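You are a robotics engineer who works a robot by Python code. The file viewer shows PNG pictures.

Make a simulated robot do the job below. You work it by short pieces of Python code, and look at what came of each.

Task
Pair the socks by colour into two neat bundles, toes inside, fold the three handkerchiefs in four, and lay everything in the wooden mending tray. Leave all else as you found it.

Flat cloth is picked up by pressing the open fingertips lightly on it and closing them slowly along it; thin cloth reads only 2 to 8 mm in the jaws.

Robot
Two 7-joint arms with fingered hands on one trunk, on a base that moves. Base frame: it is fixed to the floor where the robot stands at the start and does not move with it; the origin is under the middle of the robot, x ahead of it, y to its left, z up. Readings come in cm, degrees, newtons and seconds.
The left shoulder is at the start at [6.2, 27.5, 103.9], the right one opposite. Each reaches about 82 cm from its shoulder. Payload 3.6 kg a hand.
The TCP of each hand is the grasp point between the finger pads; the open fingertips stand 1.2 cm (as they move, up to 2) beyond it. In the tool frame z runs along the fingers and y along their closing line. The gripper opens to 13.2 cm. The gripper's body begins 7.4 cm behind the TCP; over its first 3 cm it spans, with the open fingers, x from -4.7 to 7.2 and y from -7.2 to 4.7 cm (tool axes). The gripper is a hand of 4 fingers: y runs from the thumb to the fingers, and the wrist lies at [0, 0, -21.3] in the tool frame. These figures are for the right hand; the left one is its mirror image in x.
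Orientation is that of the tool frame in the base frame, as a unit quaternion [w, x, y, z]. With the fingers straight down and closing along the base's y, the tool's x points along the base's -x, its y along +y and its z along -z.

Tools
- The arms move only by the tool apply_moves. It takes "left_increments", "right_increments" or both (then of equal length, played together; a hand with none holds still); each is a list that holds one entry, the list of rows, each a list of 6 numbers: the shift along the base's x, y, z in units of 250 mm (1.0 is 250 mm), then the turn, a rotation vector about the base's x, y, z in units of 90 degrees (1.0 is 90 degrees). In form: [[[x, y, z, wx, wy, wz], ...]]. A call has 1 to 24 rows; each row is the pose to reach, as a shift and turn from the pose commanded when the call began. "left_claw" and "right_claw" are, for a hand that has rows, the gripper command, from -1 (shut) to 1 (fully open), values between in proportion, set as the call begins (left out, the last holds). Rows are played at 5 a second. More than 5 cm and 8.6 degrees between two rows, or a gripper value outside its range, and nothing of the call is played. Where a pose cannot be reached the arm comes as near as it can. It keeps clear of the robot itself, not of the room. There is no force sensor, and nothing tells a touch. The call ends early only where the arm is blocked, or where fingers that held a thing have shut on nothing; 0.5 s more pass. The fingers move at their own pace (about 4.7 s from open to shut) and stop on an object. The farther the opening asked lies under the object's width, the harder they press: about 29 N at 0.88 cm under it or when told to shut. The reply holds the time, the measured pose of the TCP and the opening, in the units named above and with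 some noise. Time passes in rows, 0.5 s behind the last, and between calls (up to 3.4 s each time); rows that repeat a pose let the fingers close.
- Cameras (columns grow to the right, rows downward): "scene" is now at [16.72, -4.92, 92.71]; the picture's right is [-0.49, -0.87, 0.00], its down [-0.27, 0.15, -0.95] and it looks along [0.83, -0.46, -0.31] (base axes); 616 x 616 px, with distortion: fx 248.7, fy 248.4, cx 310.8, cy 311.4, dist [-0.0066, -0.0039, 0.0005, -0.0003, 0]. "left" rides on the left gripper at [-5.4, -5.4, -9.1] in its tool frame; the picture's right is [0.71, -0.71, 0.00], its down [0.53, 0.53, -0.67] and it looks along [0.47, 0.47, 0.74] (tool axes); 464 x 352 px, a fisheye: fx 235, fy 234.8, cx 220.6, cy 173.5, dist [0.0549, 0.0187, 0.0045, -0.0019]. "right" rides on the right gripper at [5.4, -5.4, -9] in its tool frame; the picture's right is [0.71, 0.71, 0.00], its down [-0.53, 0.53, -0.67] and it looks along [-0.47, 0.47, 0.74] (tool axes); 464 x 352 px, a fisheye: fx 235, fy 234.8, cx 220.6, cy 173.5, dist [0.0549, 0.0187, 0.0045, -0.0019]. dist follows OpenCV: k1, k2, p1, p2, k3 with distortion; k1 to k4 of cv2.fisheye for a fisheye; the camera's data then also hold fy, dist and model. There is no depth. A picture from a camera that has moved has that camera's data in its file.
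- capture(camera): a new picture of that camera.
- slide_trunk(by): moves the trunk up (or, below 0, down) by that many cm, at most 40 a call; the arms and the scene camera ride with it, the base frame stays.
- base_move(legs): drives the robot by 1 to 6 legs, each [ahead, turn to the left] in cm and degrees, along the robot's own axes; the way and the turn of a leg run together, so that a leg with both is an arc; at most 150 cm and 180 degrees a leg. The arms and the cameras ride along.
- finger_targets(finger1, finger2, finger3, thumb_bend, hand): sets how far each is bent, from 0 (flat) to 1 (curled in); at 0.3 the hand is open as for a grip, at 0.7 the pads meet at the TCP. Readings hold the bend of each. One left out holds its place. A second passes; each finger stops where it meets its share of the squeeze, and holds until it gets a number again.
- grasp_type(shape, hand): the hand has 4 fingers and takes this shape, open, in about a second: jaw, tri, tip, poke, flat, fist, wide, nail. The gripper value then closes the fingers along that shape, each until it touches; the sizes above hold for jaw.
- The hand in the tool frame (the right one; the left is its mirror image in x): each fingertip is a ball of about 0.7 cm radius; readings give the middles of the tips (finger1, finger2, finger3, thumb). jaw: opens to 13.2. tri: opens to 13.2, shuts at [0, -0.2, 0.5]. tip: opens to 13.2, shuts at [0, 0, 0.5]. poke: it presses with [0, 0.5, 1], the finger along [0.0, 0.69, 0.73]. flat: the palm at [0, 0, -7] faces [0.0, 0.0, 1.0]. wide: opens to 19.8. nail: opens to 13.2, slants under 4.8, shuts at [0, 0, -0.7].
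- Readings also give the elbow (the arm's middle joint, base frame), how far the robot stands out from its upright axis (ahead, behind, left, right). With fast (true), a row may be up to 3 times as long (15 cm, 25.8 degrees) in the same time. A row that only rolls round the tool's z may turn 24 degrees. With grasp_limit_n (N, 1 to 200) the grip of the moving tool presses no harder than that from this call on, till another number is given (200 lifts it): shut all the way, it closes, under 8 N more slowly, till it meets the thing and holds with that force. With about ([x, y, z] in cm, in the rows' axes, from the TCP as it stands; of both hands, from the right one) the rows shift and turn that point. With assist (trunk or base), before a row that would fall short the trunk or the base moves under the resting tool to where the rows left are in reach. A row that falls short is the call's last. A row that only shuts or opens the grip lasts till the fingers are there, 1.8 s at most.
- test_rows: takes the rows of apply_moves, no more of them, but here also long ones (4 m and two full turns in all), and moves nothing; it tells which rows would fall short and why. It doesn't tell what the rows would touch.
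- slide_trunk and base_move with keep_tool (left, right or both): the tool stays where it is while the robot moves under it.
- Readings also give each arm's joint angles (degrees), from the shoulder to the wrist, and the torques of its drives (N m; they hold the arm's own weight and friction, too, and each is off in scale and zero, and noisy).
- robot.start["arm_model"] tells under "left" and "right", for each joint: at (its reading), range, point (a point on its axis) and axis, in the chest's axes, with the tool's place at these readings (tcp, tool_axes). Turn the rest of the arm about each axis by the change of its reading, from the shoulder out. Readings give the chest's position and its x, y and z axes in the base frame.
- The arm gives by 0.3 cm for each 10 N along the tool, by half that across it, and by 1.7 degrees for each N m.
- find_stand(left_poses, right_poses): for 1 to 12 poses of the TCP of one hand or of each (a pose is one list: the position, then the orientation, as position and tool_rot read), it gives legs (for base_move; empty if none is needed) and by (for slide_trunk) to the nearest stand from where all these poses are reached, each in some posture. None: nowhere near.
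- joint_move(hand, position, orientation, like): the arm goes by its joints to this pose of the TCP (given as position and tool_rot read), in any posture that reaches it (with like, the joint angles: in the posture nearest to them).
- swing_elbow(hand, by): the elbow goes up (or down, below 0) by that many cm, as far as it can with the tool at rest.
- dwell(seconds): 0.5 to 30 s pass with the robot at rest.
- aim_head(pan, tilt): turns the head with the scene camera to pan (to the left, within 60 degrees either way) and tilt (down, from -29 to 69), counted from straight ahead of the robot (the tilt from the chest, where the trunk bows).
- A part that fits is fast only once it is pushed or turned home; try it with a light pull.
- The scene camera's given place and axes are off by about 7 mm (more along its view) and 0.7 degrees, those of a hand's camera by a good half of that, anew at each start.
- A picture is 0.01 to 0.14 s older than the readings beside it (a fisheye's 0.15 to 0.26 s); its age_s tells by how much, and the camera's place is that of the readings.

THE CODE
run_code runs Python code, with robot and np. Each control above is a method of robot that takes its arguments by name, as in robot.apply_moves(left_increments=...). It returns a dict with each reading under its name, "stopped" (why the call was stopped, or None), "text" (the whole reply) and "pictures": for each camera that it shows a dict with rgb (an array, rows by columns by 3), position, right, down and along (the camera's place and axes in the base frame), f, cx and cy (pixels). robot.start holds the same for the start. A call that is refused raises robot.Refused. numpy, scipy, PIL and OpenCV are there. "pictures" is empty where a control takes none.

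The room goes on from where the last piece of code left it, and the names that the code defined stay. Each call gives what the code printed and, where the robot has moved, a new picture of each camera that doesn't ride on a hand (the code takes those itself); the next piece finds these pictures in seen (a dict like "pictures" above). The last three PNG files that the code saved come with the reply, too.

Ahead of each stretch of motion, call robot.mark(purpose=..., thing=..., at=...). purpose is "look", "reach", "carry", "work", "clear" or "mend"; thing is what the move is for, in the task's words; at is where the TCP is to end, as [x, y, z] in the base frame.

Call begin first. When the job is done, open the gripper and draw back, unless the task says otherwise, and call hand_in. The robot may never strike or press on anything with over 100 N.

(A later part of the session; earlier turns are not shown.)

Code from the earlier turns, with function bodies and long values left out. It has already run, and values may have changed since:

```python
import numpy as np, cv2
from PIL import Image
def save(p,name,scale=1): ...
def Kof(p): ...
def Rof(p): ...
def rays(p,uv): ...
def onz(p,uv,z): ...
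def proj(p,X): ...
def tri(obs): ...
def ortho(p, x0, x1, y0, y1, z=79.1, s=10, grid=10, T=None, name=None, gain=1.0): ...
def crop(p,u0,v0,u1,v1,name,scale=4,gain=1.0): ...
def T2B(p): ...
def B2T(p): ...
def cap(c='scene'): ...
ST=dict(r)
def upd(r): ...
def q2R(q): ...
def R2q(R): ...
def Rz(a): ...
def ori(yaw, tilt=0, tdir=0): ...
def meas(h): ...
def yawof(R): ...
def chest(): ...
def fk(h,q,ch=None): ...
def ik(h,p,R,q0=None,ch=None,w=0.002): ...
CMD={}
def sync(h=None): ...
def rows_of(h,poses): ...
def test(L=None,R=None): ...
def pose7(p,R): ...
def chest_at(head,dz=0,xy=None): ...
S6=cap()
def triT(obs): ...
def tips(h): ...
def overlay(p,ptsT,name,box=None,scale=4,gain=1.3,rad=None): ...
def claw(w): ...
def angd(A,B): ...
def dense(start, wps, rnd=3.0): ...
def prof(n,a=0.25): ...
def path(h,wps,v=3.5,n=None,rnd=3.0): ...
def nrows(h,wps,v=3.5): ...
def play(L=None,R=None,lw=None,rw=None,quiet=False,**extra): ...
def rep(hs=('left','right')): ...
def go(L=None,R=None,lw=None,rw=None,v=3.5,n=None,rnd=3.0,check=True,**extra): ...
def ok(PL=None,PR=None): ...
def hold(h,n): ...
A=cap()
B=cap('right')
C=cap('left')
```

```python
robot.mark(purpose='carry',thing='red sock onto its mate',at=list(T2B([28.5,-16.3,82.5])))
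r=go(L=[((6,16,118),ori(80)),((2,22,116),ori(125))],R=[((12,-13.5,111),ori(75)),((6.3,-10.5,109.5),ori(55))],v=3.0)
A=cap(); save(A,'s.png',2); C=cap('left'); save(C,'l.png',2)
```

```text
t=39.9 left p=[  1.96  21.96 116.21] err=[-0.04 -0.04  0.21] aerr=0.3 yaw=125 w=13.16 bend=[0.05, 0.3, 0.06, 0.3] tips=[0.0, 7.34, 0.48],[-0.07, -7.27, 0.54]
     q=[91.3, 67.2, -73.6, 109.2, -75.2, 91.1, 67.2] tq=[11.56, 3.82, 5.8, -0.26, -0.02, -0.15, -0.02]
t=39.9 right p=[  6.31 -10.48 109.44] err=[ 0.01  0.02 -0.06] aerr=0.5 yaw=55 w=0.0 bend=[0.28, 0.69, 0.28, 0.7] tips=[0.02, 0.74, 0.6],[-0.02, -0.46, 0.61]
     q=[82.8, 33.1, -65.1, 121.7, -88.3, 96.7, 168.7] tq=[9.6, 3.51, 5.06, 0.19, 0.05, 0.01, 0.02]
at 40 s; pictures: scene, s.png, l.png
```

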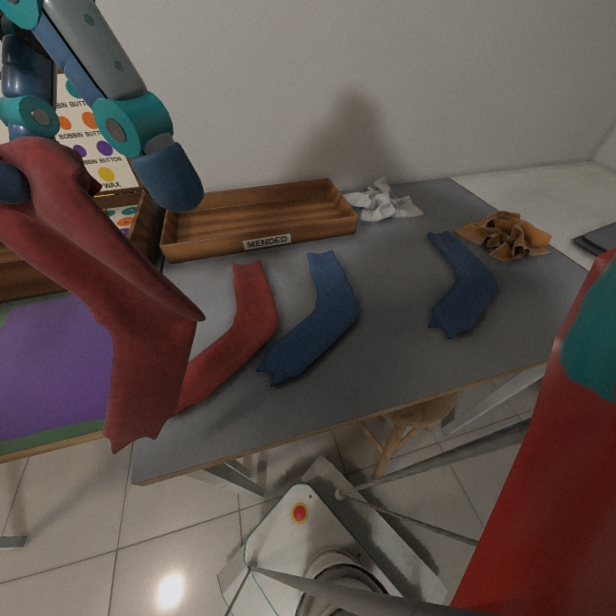

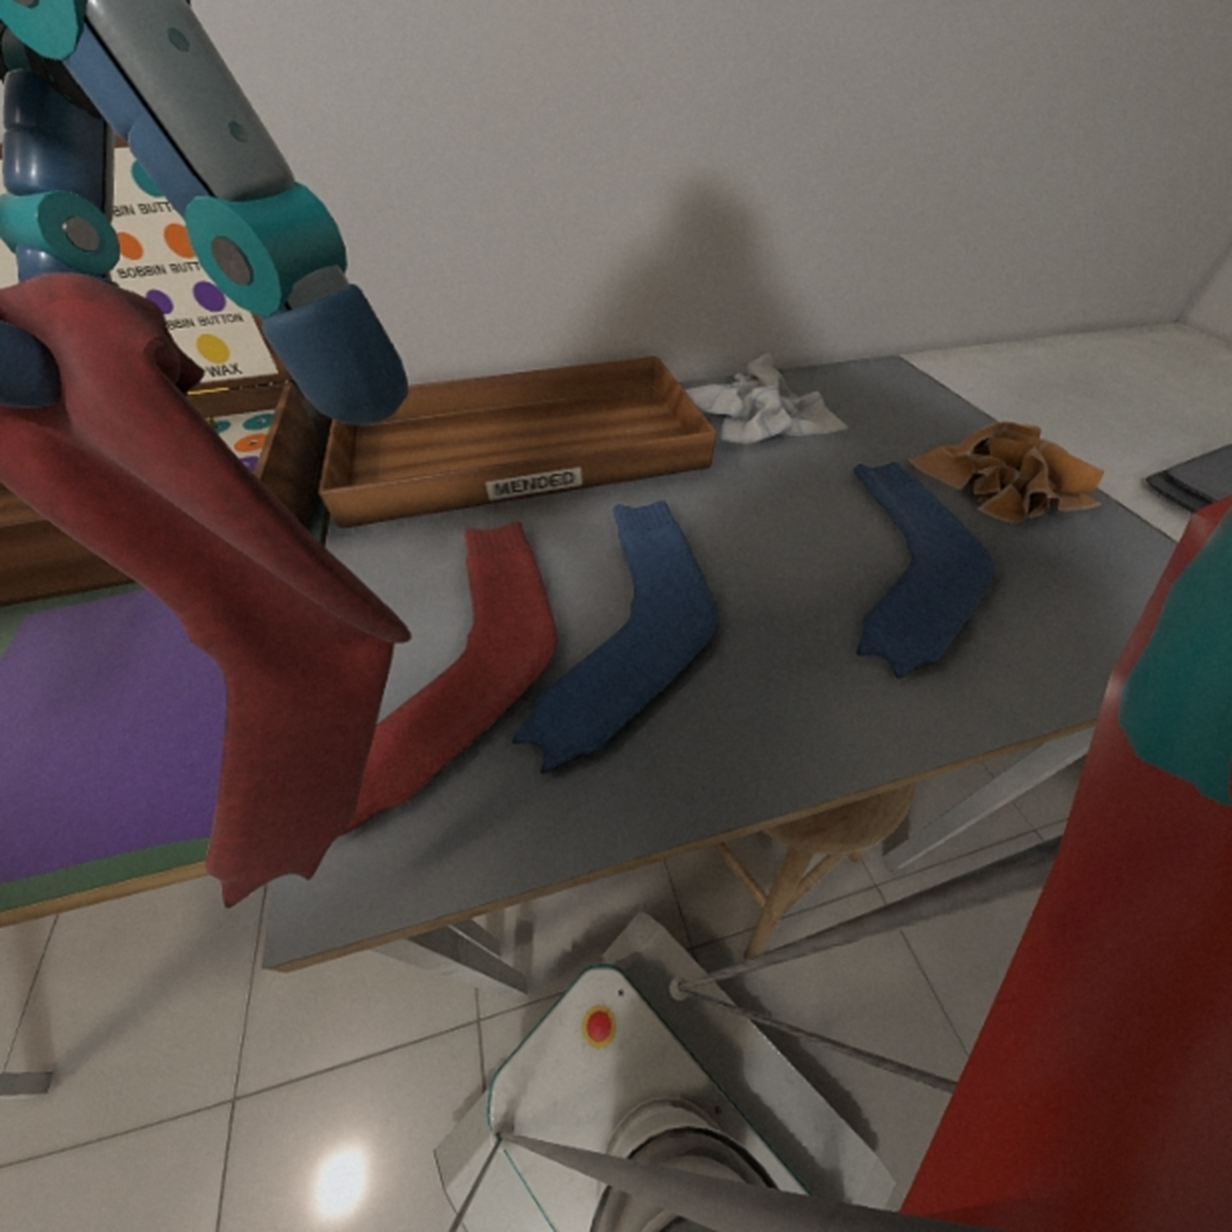

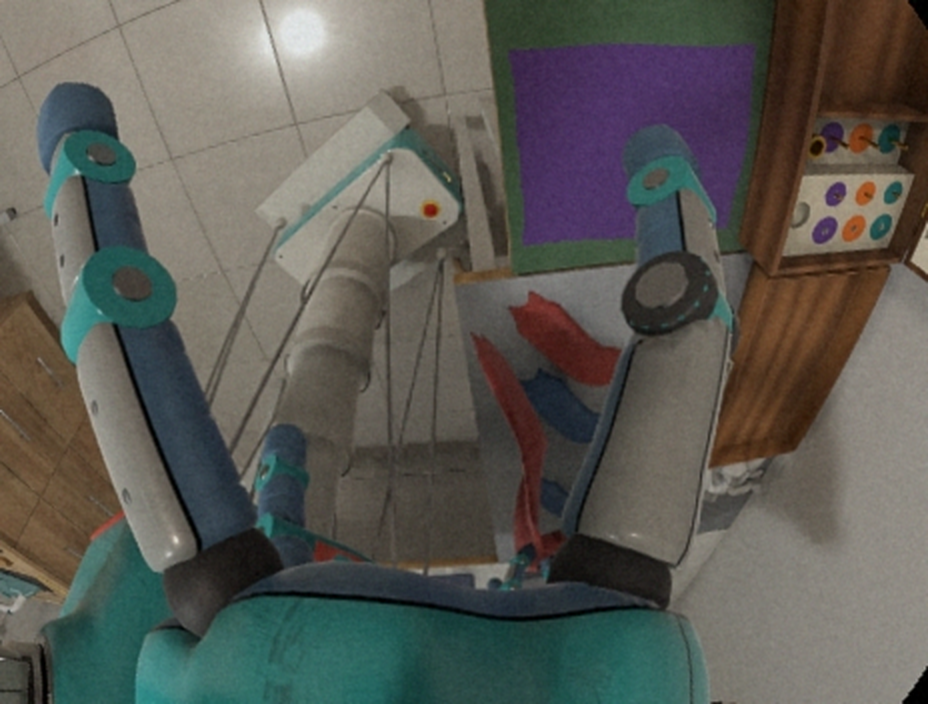

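```python
print(triT([(A,(113.5,454)),(C,(235.5,166.5))]))
print(triT([(A,(155,440)),(C,(237,169))]))
print(triT([(S6,(157,400.5)),(C,(266,145.5))]),triT([(S6,(170.5,416.5)),(C,(254,154))]))
print('table corner',triT([(S6,(131,484)),(C,(227.5,142.5))]))
crop(C,215,130,300,290,'c.png',7,1.3)
```

```text
(array([ 0.72, -2.48, 87.34]), array([0.16, 0.16]))
(array([ 1.24, -5.05, 85.45]), array([0.27, 0.27]))
(array([ 8.18, -2.69, 81.  ]), array([0.13, 0.13])) (array([ 5.33, -4.62, 81.21]), array([0.03, 0.03]))
table corner (array([-0.58, -0.74, 80.55]), array([0.16, 0.16]))
at 40 s; pictures: c.png
```

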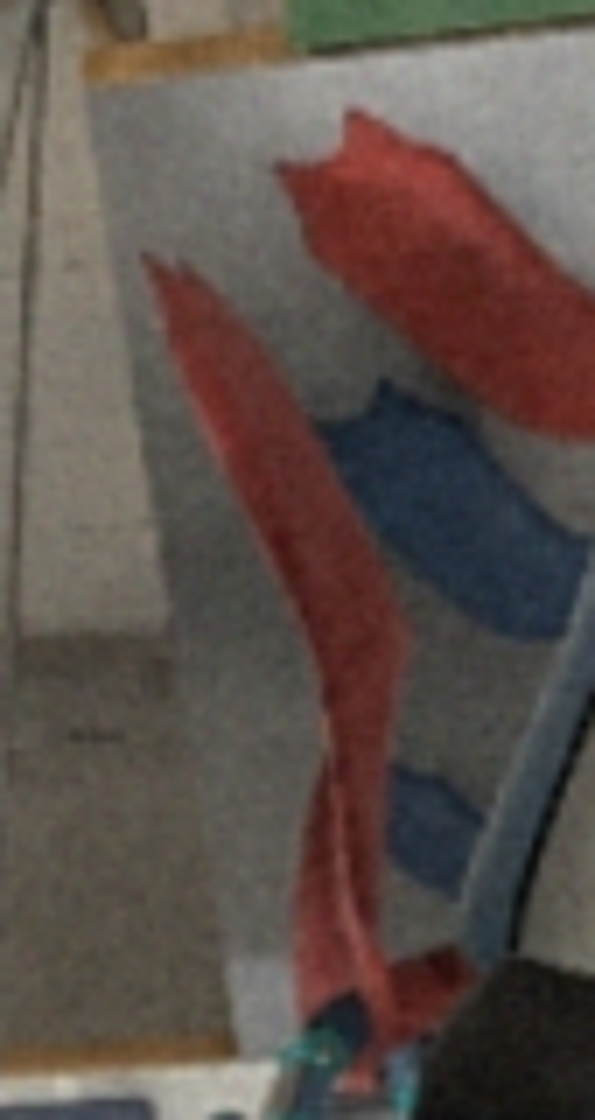

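```python
r=go(R=[((11.8,-9.8,105.5),ori(55)),((15,-12.3,101),ori(58)),((20,-15.3,94.5),ori(72)),((25,-16.3,88),ori(86)),((27.3,-16.3,84.5),ori(90))],v=2.3)
A=cap(); save(A,'s.png',2); B=cap('right'); save(B,'r.png',2)
ortho(A,-5,45,-45,5,z=80.5,s=18,T=T2B,name='o.png',gain=1.5,grid=5);
```

```text
t=44.1 right p=[ 27.29 -16.31  84.42] err=[-0.01 -0.01 -0.08] aerr=0.4 yaw=90 w=0.0 bend=[0.28, 0.69, 0.28, 0.7] tips=[0.02, 0.74, 0.6],[-0.02, -0.46, 0.61]
     q=[59.5, 42.3, -80.3, 86.1, -108.0, 69.7, 87.2] tq=[10.47, 4.59, 4.68, 1.45, -0.05, -0.07, 0.04]
at 44 s; pictures: scene, s.png, r.png, o.png
```

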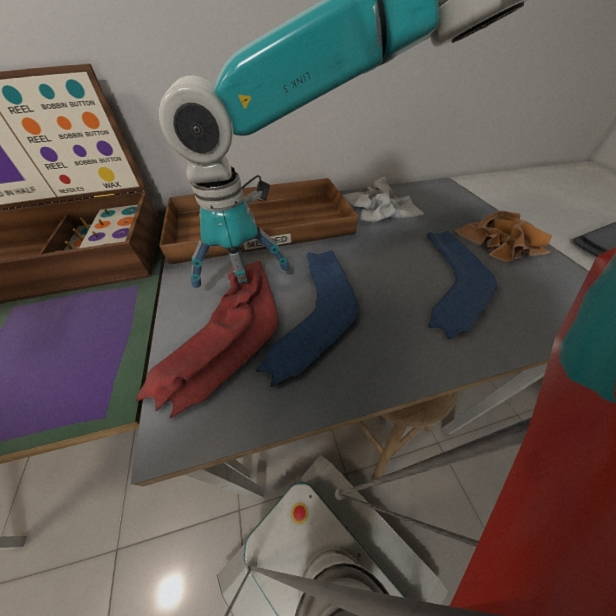

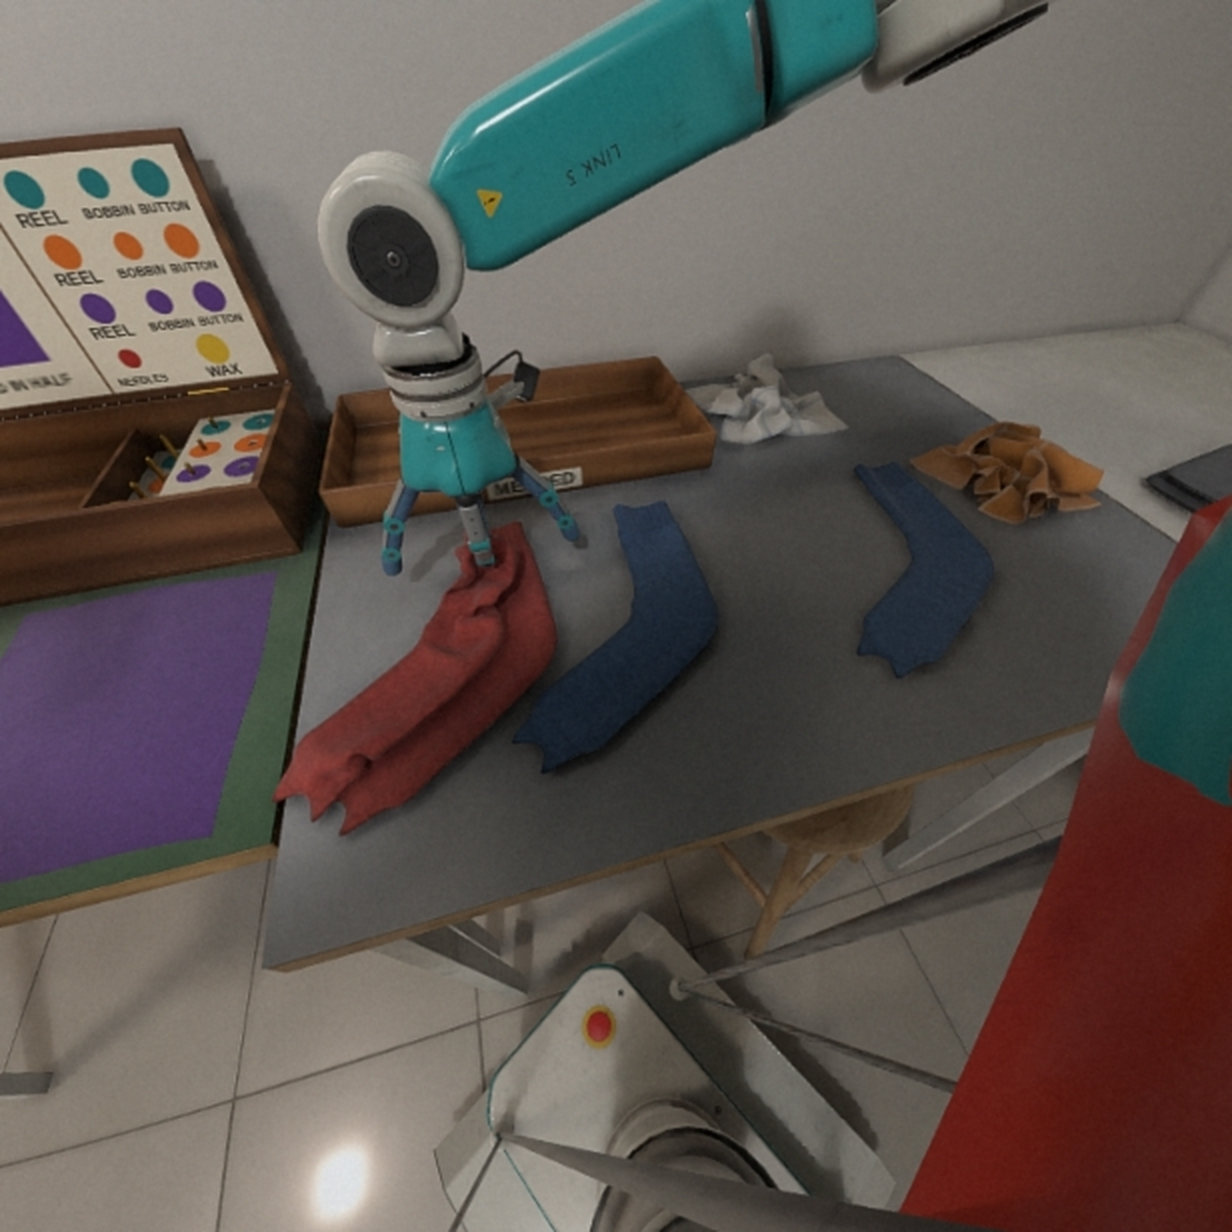

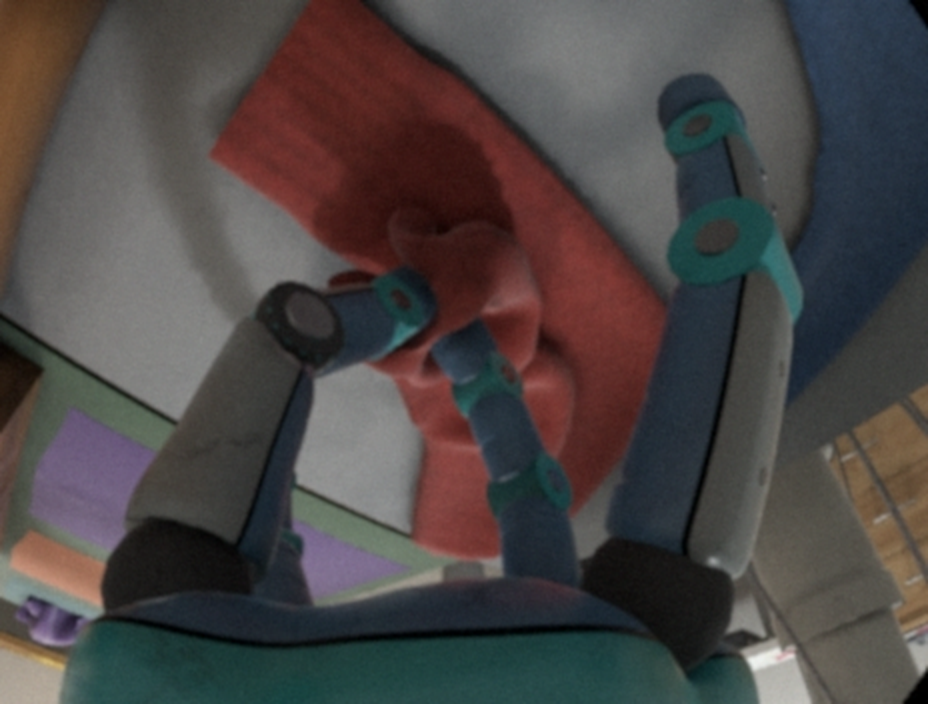

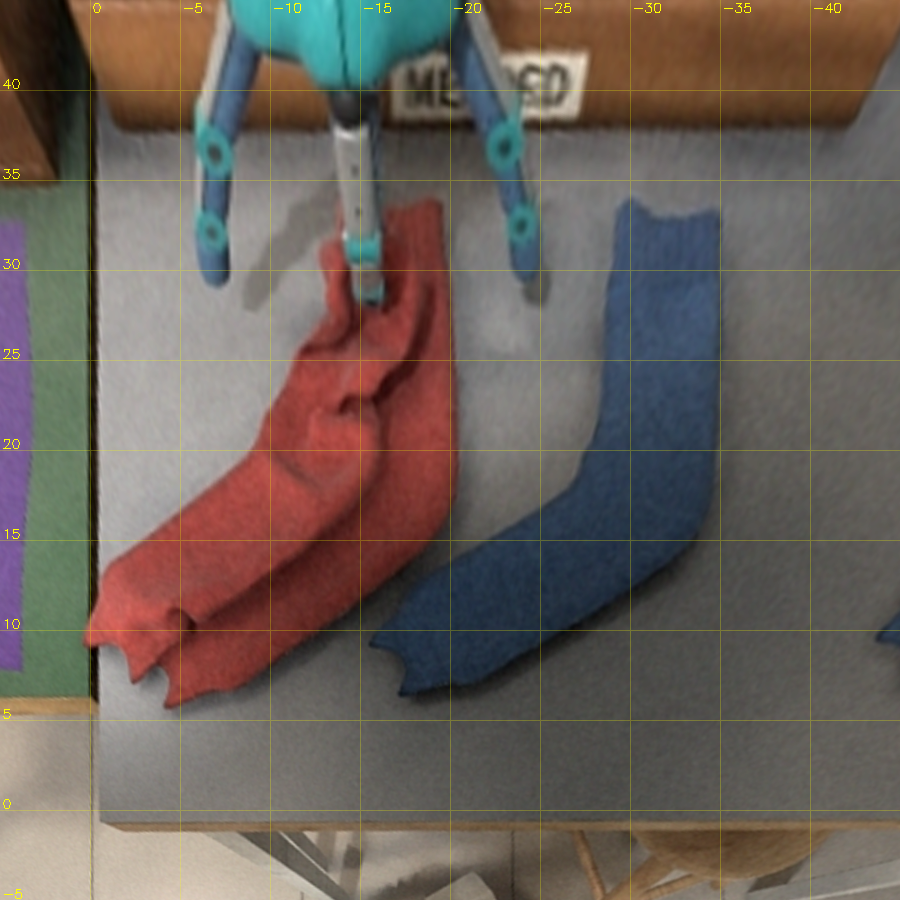

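```python
robot.mark(purpose='mend',thing='red sock (line it up on its mate)',at=list(T2B([18,-20,96])))
r=go(R=[((23,-17.5,92),ori(88)),((17.5,-20.5,96),ori(85))],v=2.3)
A=cap(); save(A,'s.png',2); B=cap('left'); crop(B,215,130,320,290,'c.png',6,1.3)
ortho(A,-5,45,-45,5,z=80.5,s=18,T=T2B,name='o.png',gain=1.5,grid=5);
```

```text
t=46.5 right p=[ 17.46 -20.47  96.04] err=[-0.04  0.03  0.04] aerr=0.5 yaw=85 w=0.0 bend=[0.28, 0.69, 0.28, 0.7] tips=[0.02, 0.74, 0.6],[-0.02, -0.46, 0.61]
     q=[65.0, 55.9, -76.6, 123.0, -105.4, 81.4, 114.9] tq=[9.1, 3.78, 4.83, 0.93, 0.09, -0.04, -0.04]
at 47 s; pictures: scene, s.png, c.png, o.png
```

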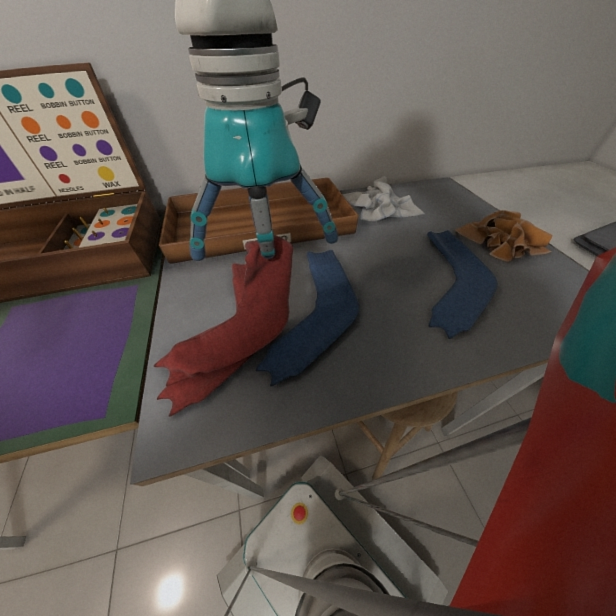

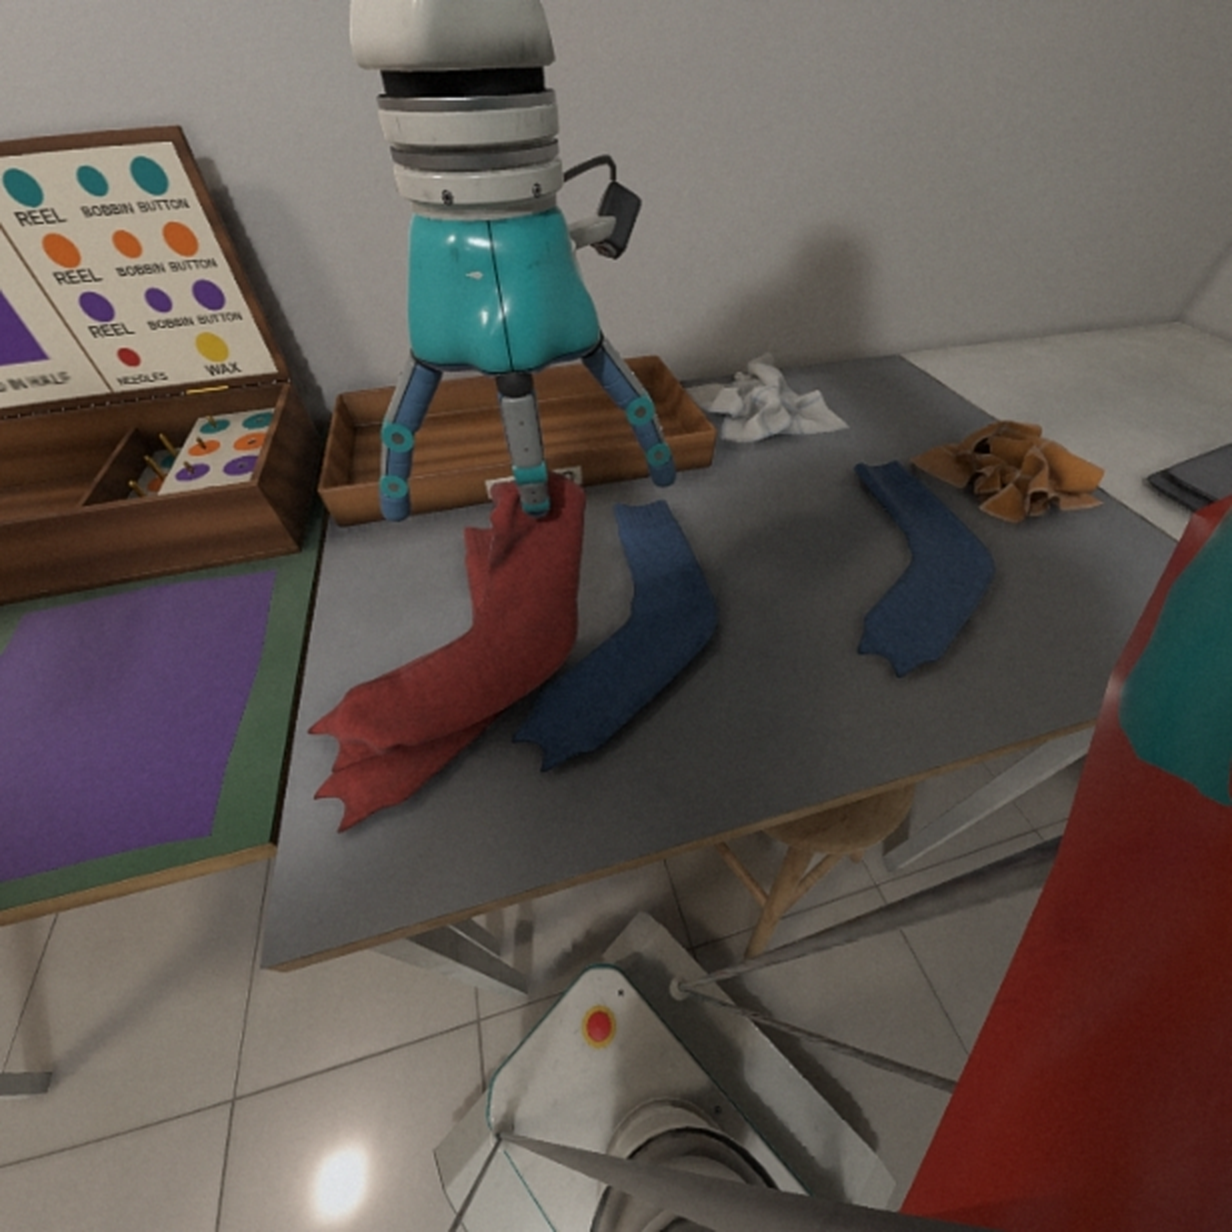

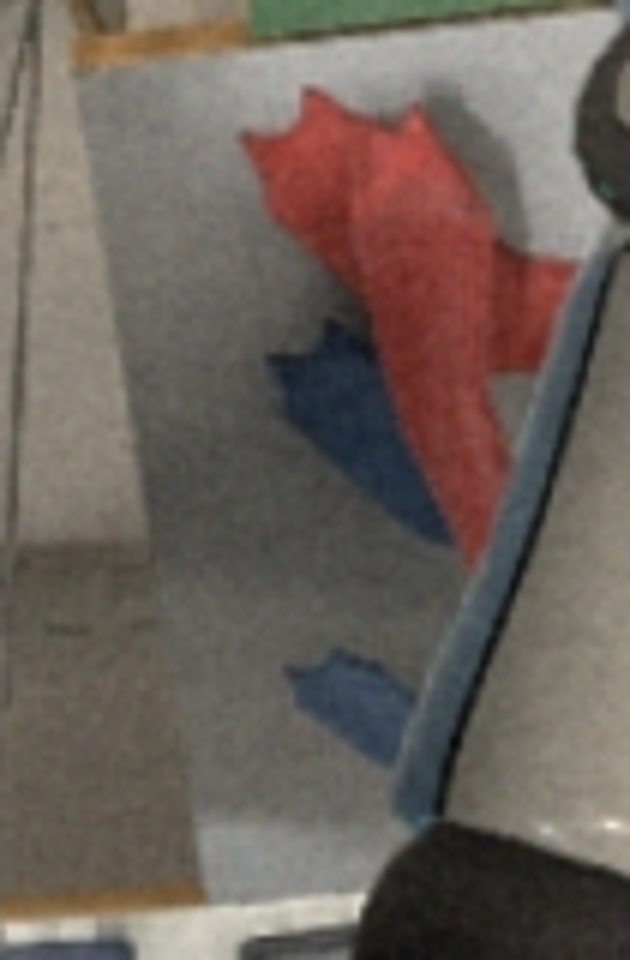

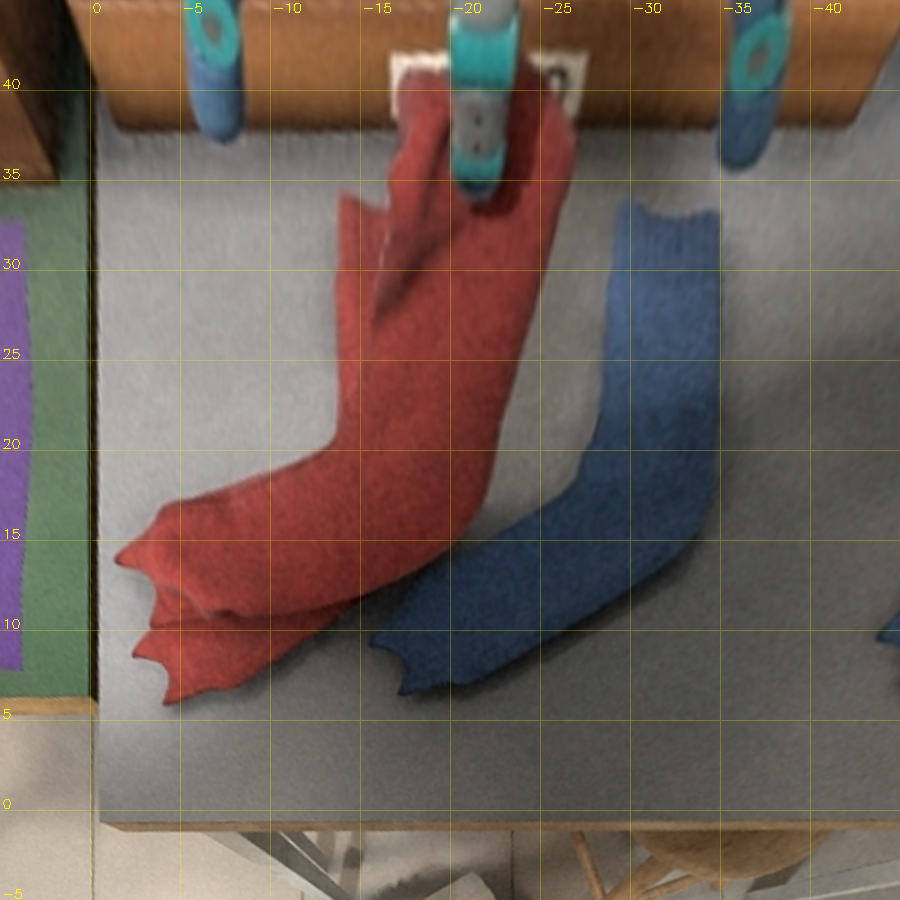

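```python
r=go(R=[((13,-14,106),ori(65)),((10.8,-11,107.5),ori(58))],v=2.6)
A=cap(); C=cap('left'); save(A,'s0.png',2)
r=go(R=[((11.3,-11.3,105.3),ori(58)),((13.3,-15.5,100.5),ori(60)),((16.8,-19,93.5),ori(70))],v=2.0)
A=cap(); B=cap('left'); crop(B,215,130,320,290,'c.png',6,1.3)
ortho(A,-5,45,-45,5,z=80.5,s=18,T=T2B,name='o.png',gain=1.5,grid=5);
```

```text
t=48.7 right p=[ 10.79 -10.92 107.5 ] err=[-0.01  0.08  0.  ] aerr=0.3 yaw=58 w=0.0 bend=[0.28, 0.69, 0.28, 0.7] tips=[0.02, 0.74, 0.6],[-0.02, -0.46, 0.61]
     q=[81.3, 38.8, -68.3, 118.6, -90.0, 93.2, 156.7] tq=[9.71, 3.69, 5.35, 0.45, 0.02, -0.06, -0.02]
t=53.0 right p=[ 16.79 -18.96  93.44] err=[-0.01  0.04 -0.06] aerr=0.4 yaw=70 w=0.0 bend=[0.28, 0.69, 0.28, 0.7] tips=[0.02, 0.74, 0.6],[-0.02, -0.46, 0.61]
     q=[63.7, 51.5, -78.8, 119.4, -108.3, 80.0, 131.0] tq=[9.23, 4.35, 4.79, 1.28, -0.01, -0.04, 0.04]
at 53 s; pictures: scene, s0.png, c.png, o.png
```

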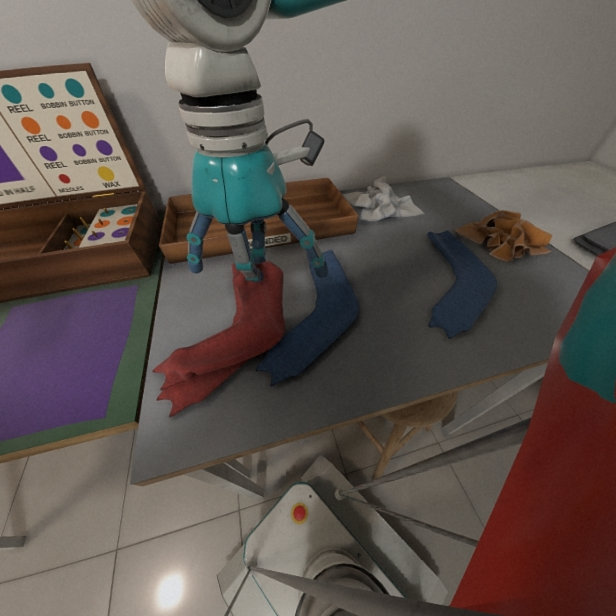

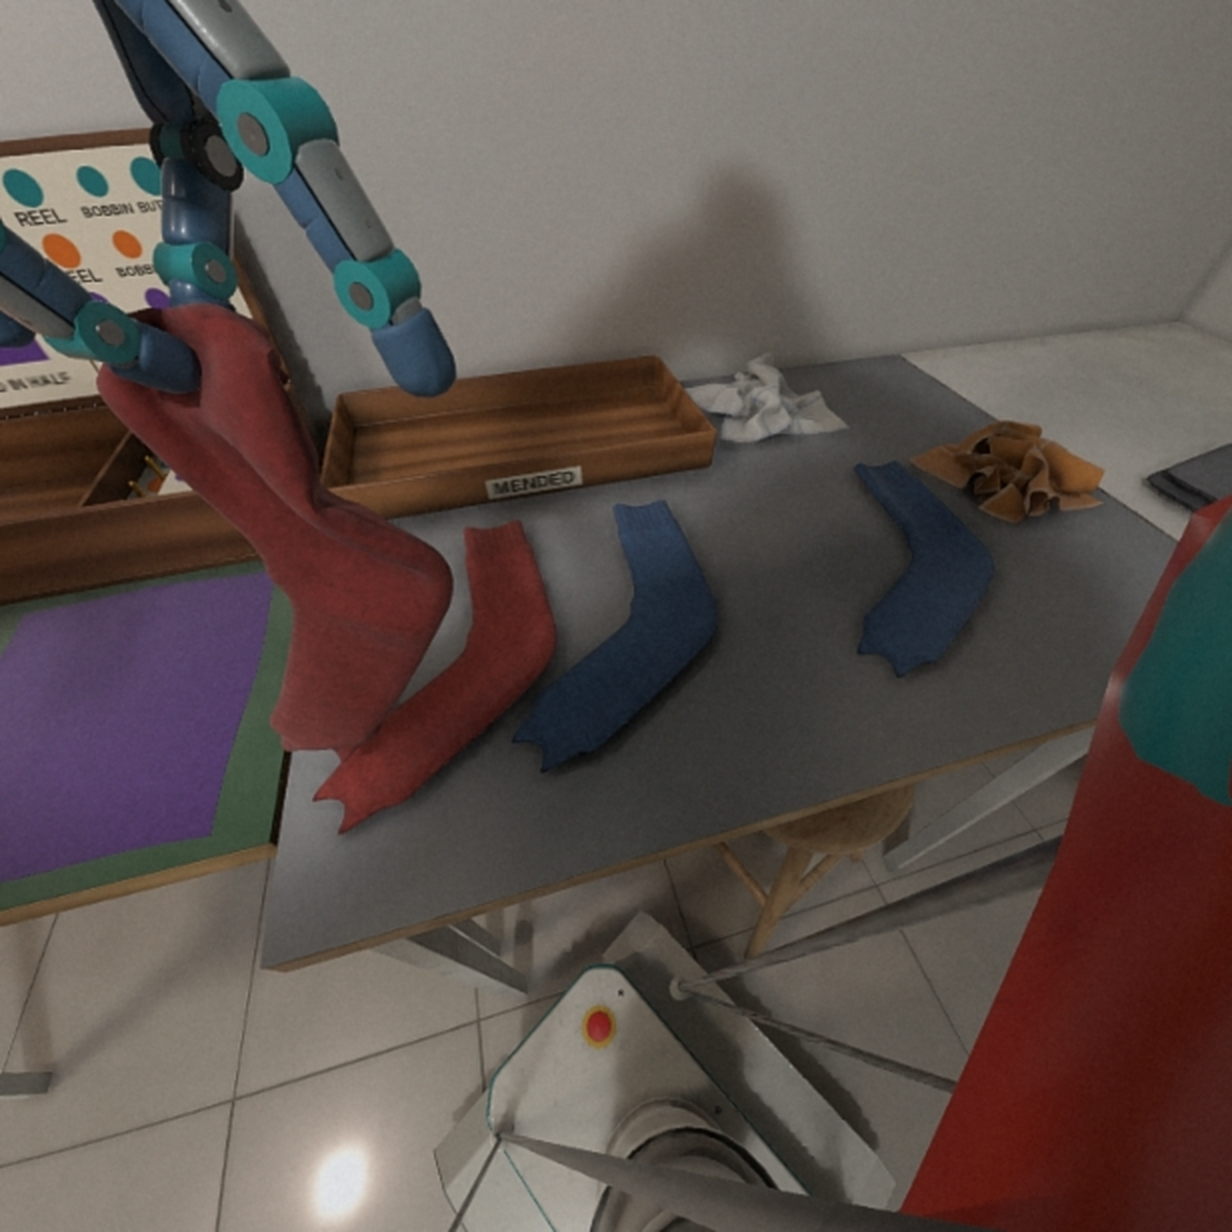

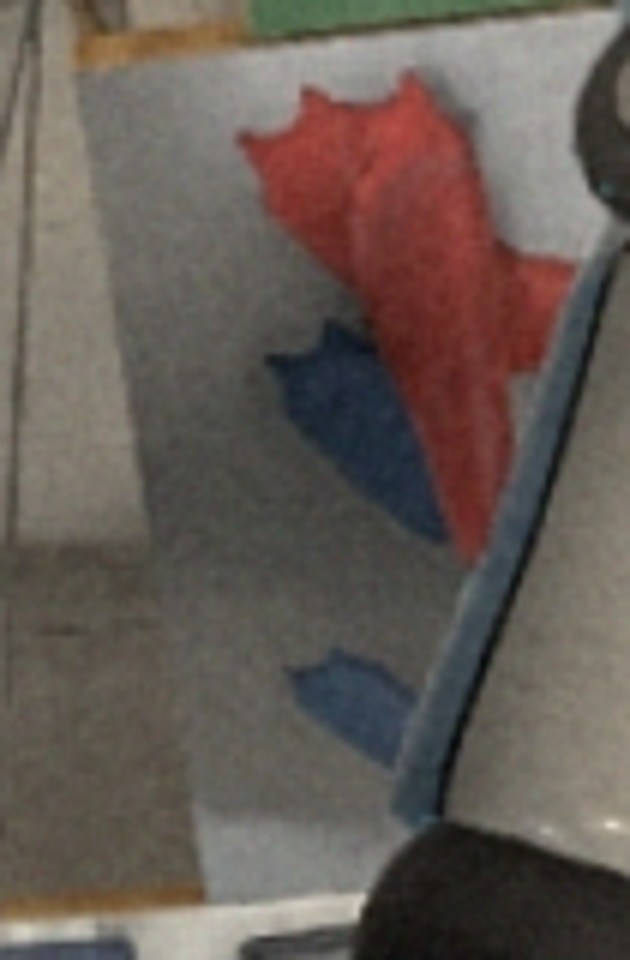

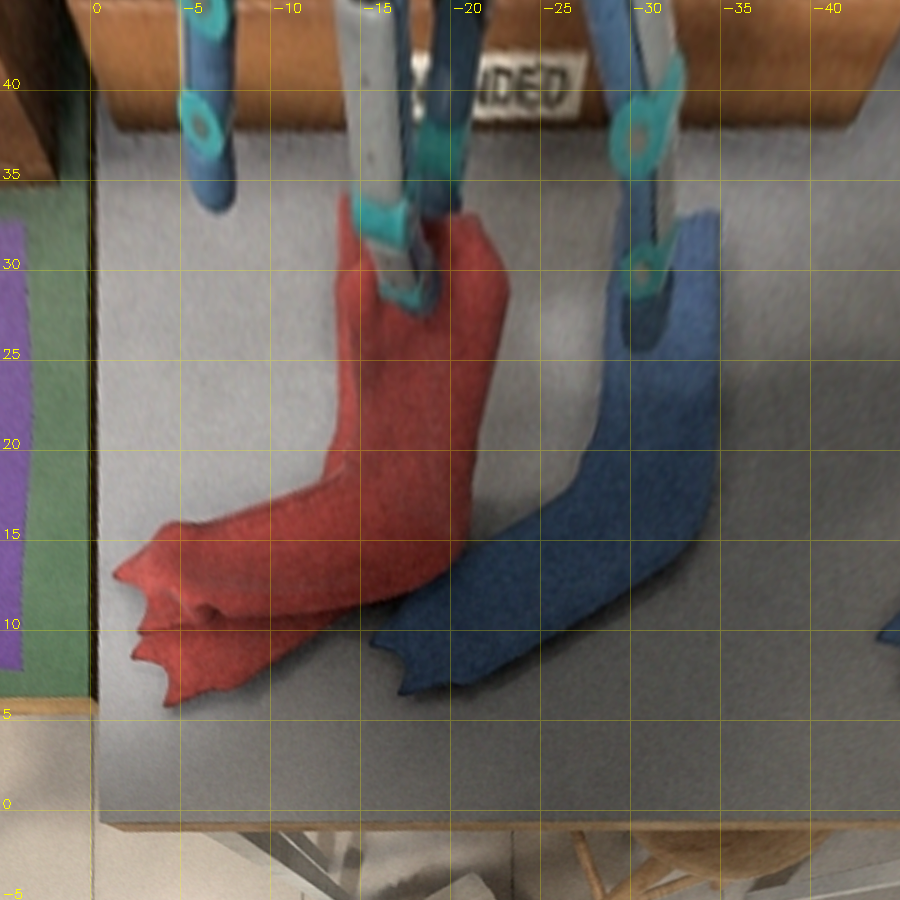

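```python
crop(C,215,130,320,290,'c.png',6,1.3)
im=Image.open('s0.png').crop((240,660,460,860)).resize((1100,1000),Image.BICUBIC); im.save('c2.png')
crop(A,130,330,240,430,'c3.png',10,1.3)
```

```text
at 53 s; pictures: c.png, c2.png, c3.png
```

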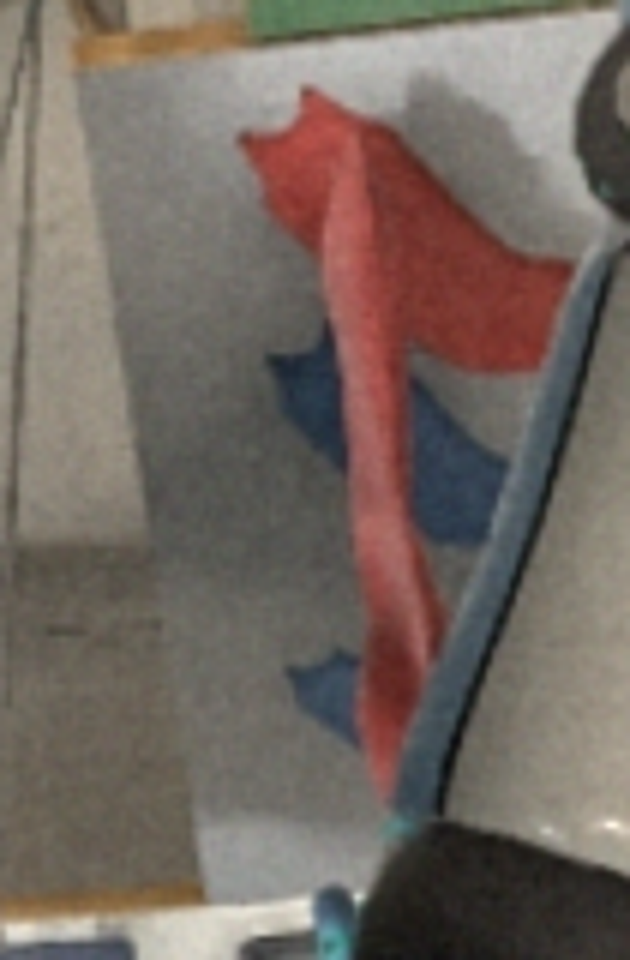

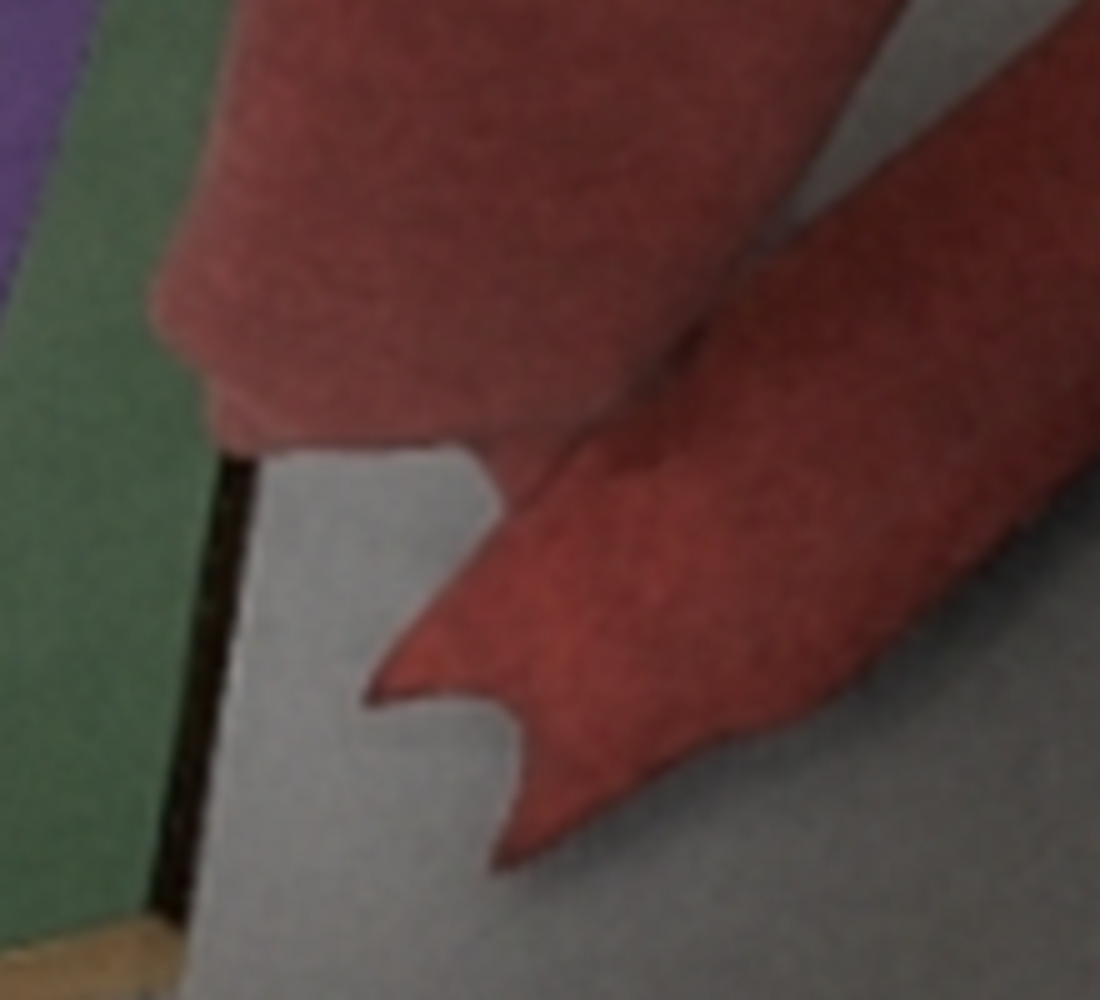

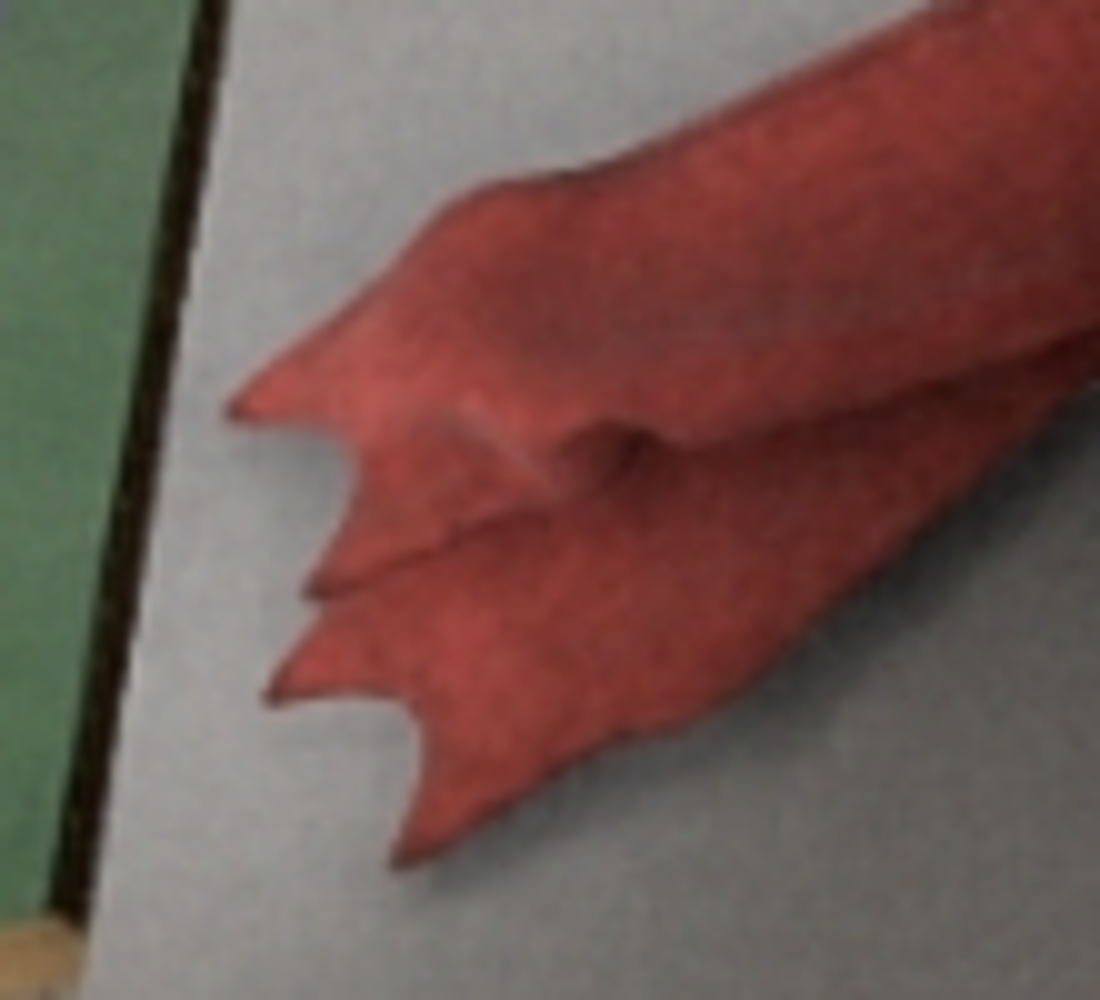

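```python
robot.mark(purpose='carry',thing='red sock onto its mate',at=list(T2B([28.5,-16.3,83.3])))
r=go(R=[((20,-19,90),ori(80)),((25,-17.5,86.5),ori(88)),((28.3,-16.4,83.5),ori(90))],v=2.0)
A=cap(); B=cap('right'); save(B,'r.png',2)
ortho(A,-5,45,-45,5,z=80.5,s=18,T=T2B,name='o.png',gain=1.5,grid=5);
```

```text
t=55.6 right p=[ 28.26 -16.33  83.44] err=[-0.04  0.07 -0.06] aerr=0.3 yaw=90 w=0.0 bend=[0.28, 0.69, 0.28, 0.7] tips=[0.05, 0.7, 0.62],[-0.02, -0.46, 0.61]
     q=[60.9, 41.7, -83.2, 83.0, -106.1, 66.8, 85.4] tq=[11.12, 4.81, 4.91, 1.11, 0.03, -0.1, 0.01]
at 56 s; pictures: scene, r.png, o.png
```

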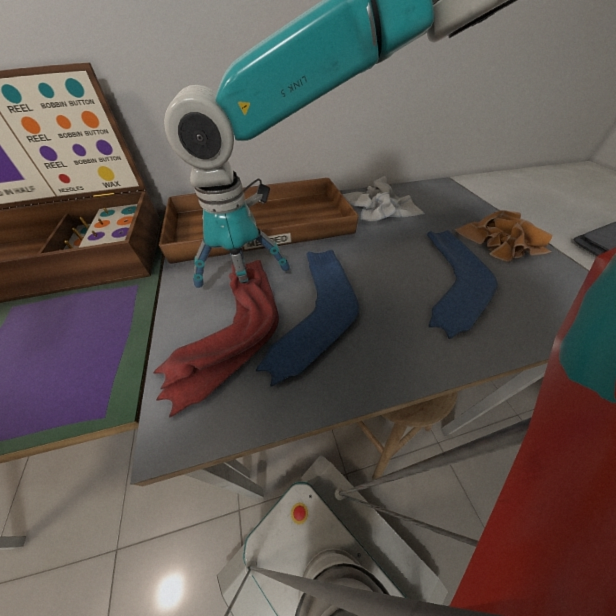

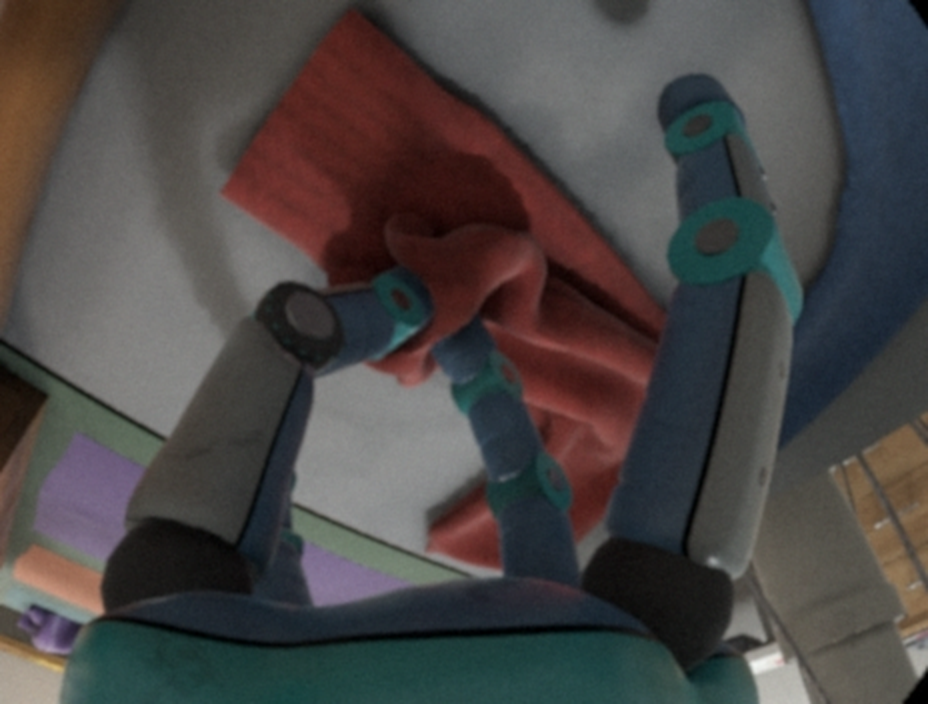

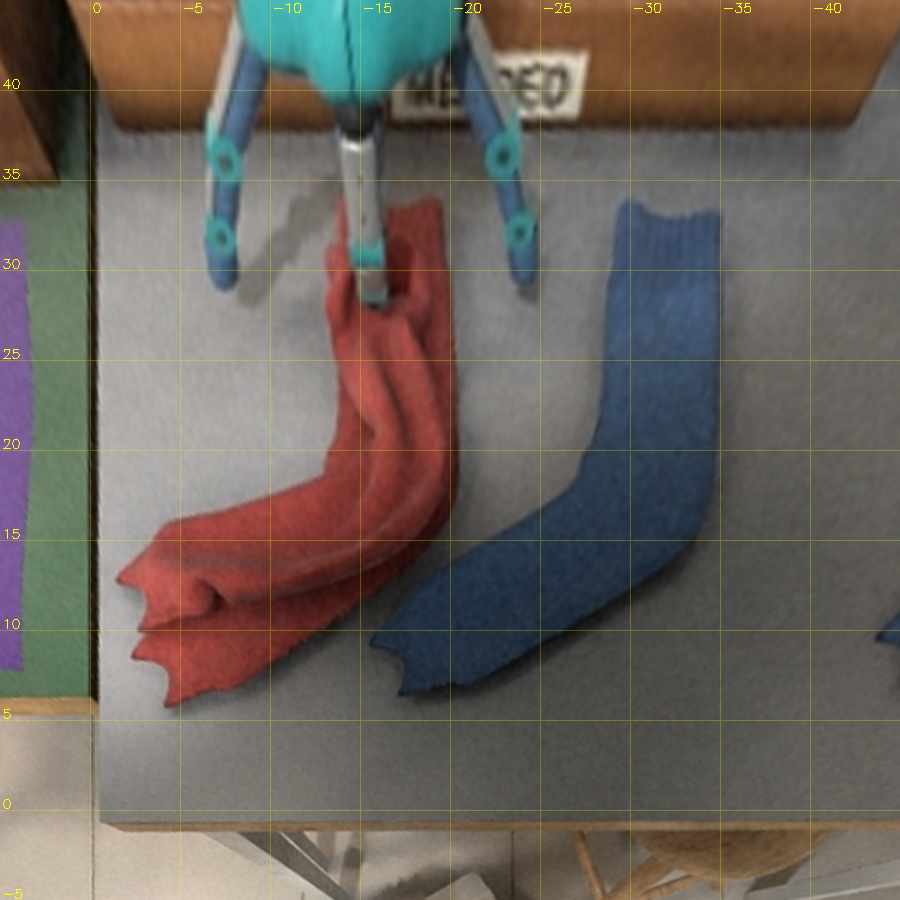

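```python
robot.mark(purpose='clear',thing='red sock',at=list(T2B([20,-10,92])))
r=go(R=[((28.6,-16.5,82.7),ori(90)),((30.8,-16.6,82.5),ori(90))],rw=5.0,n=10,rnd=.5)
r=go(R=[((30.5,-16.5,86),ori(90)),((22,-12,92),ori(110))],v=3)
A=cap(); B=cap('right'); save(B,'r.png',2)
ortho(A,-5,45,-45,5,z=80.5,s=18,T=T2B,name='o.png',gain=1.5,grid=5);
ortho(B,-5,45,-45,5,z=80.5,s=18,T=T2B,name='o2.png',gain=1.5,grid=5);
```

```text
t=57.8 right p=[ 30.74 -16.59  82.49] err=[-0.06  0.01 -0.01] aerr=0.3 yaw=90 w=5.2 bend=[0.05, 0.55, 0.04, 0.54] tips=[0.08, 3.22, 0.47],[0.01, -3.23, 0.55]
     q=[60.5, 40.2, -82.6, 75.9, -104.3, 65.6, 79.4] tq=[11.23, 3.94, 4.67, 0.81, 0.07, -0.05, -0.02]
t=59.7 right p=[ 21.94 -11.96  91.98] err=[-0.06  0.04 -0.02] aerr=0.4 yaw=110 w=5.2 bend=[0.05, 0.55, 0.04, 0.54] tips=[0.08, 3.22, 0.47],[0.01, -3.23, 0.55]
     q=[70.4, 41.2, -83.0, 98.2, -103.2, 74.9, 81.7] tq=[10.42, 3.64, 5.38, 0.74, 0.1, -0.08, -0.03]
at 60 s; pictures: scene, r.png, o.png, o2.png
```

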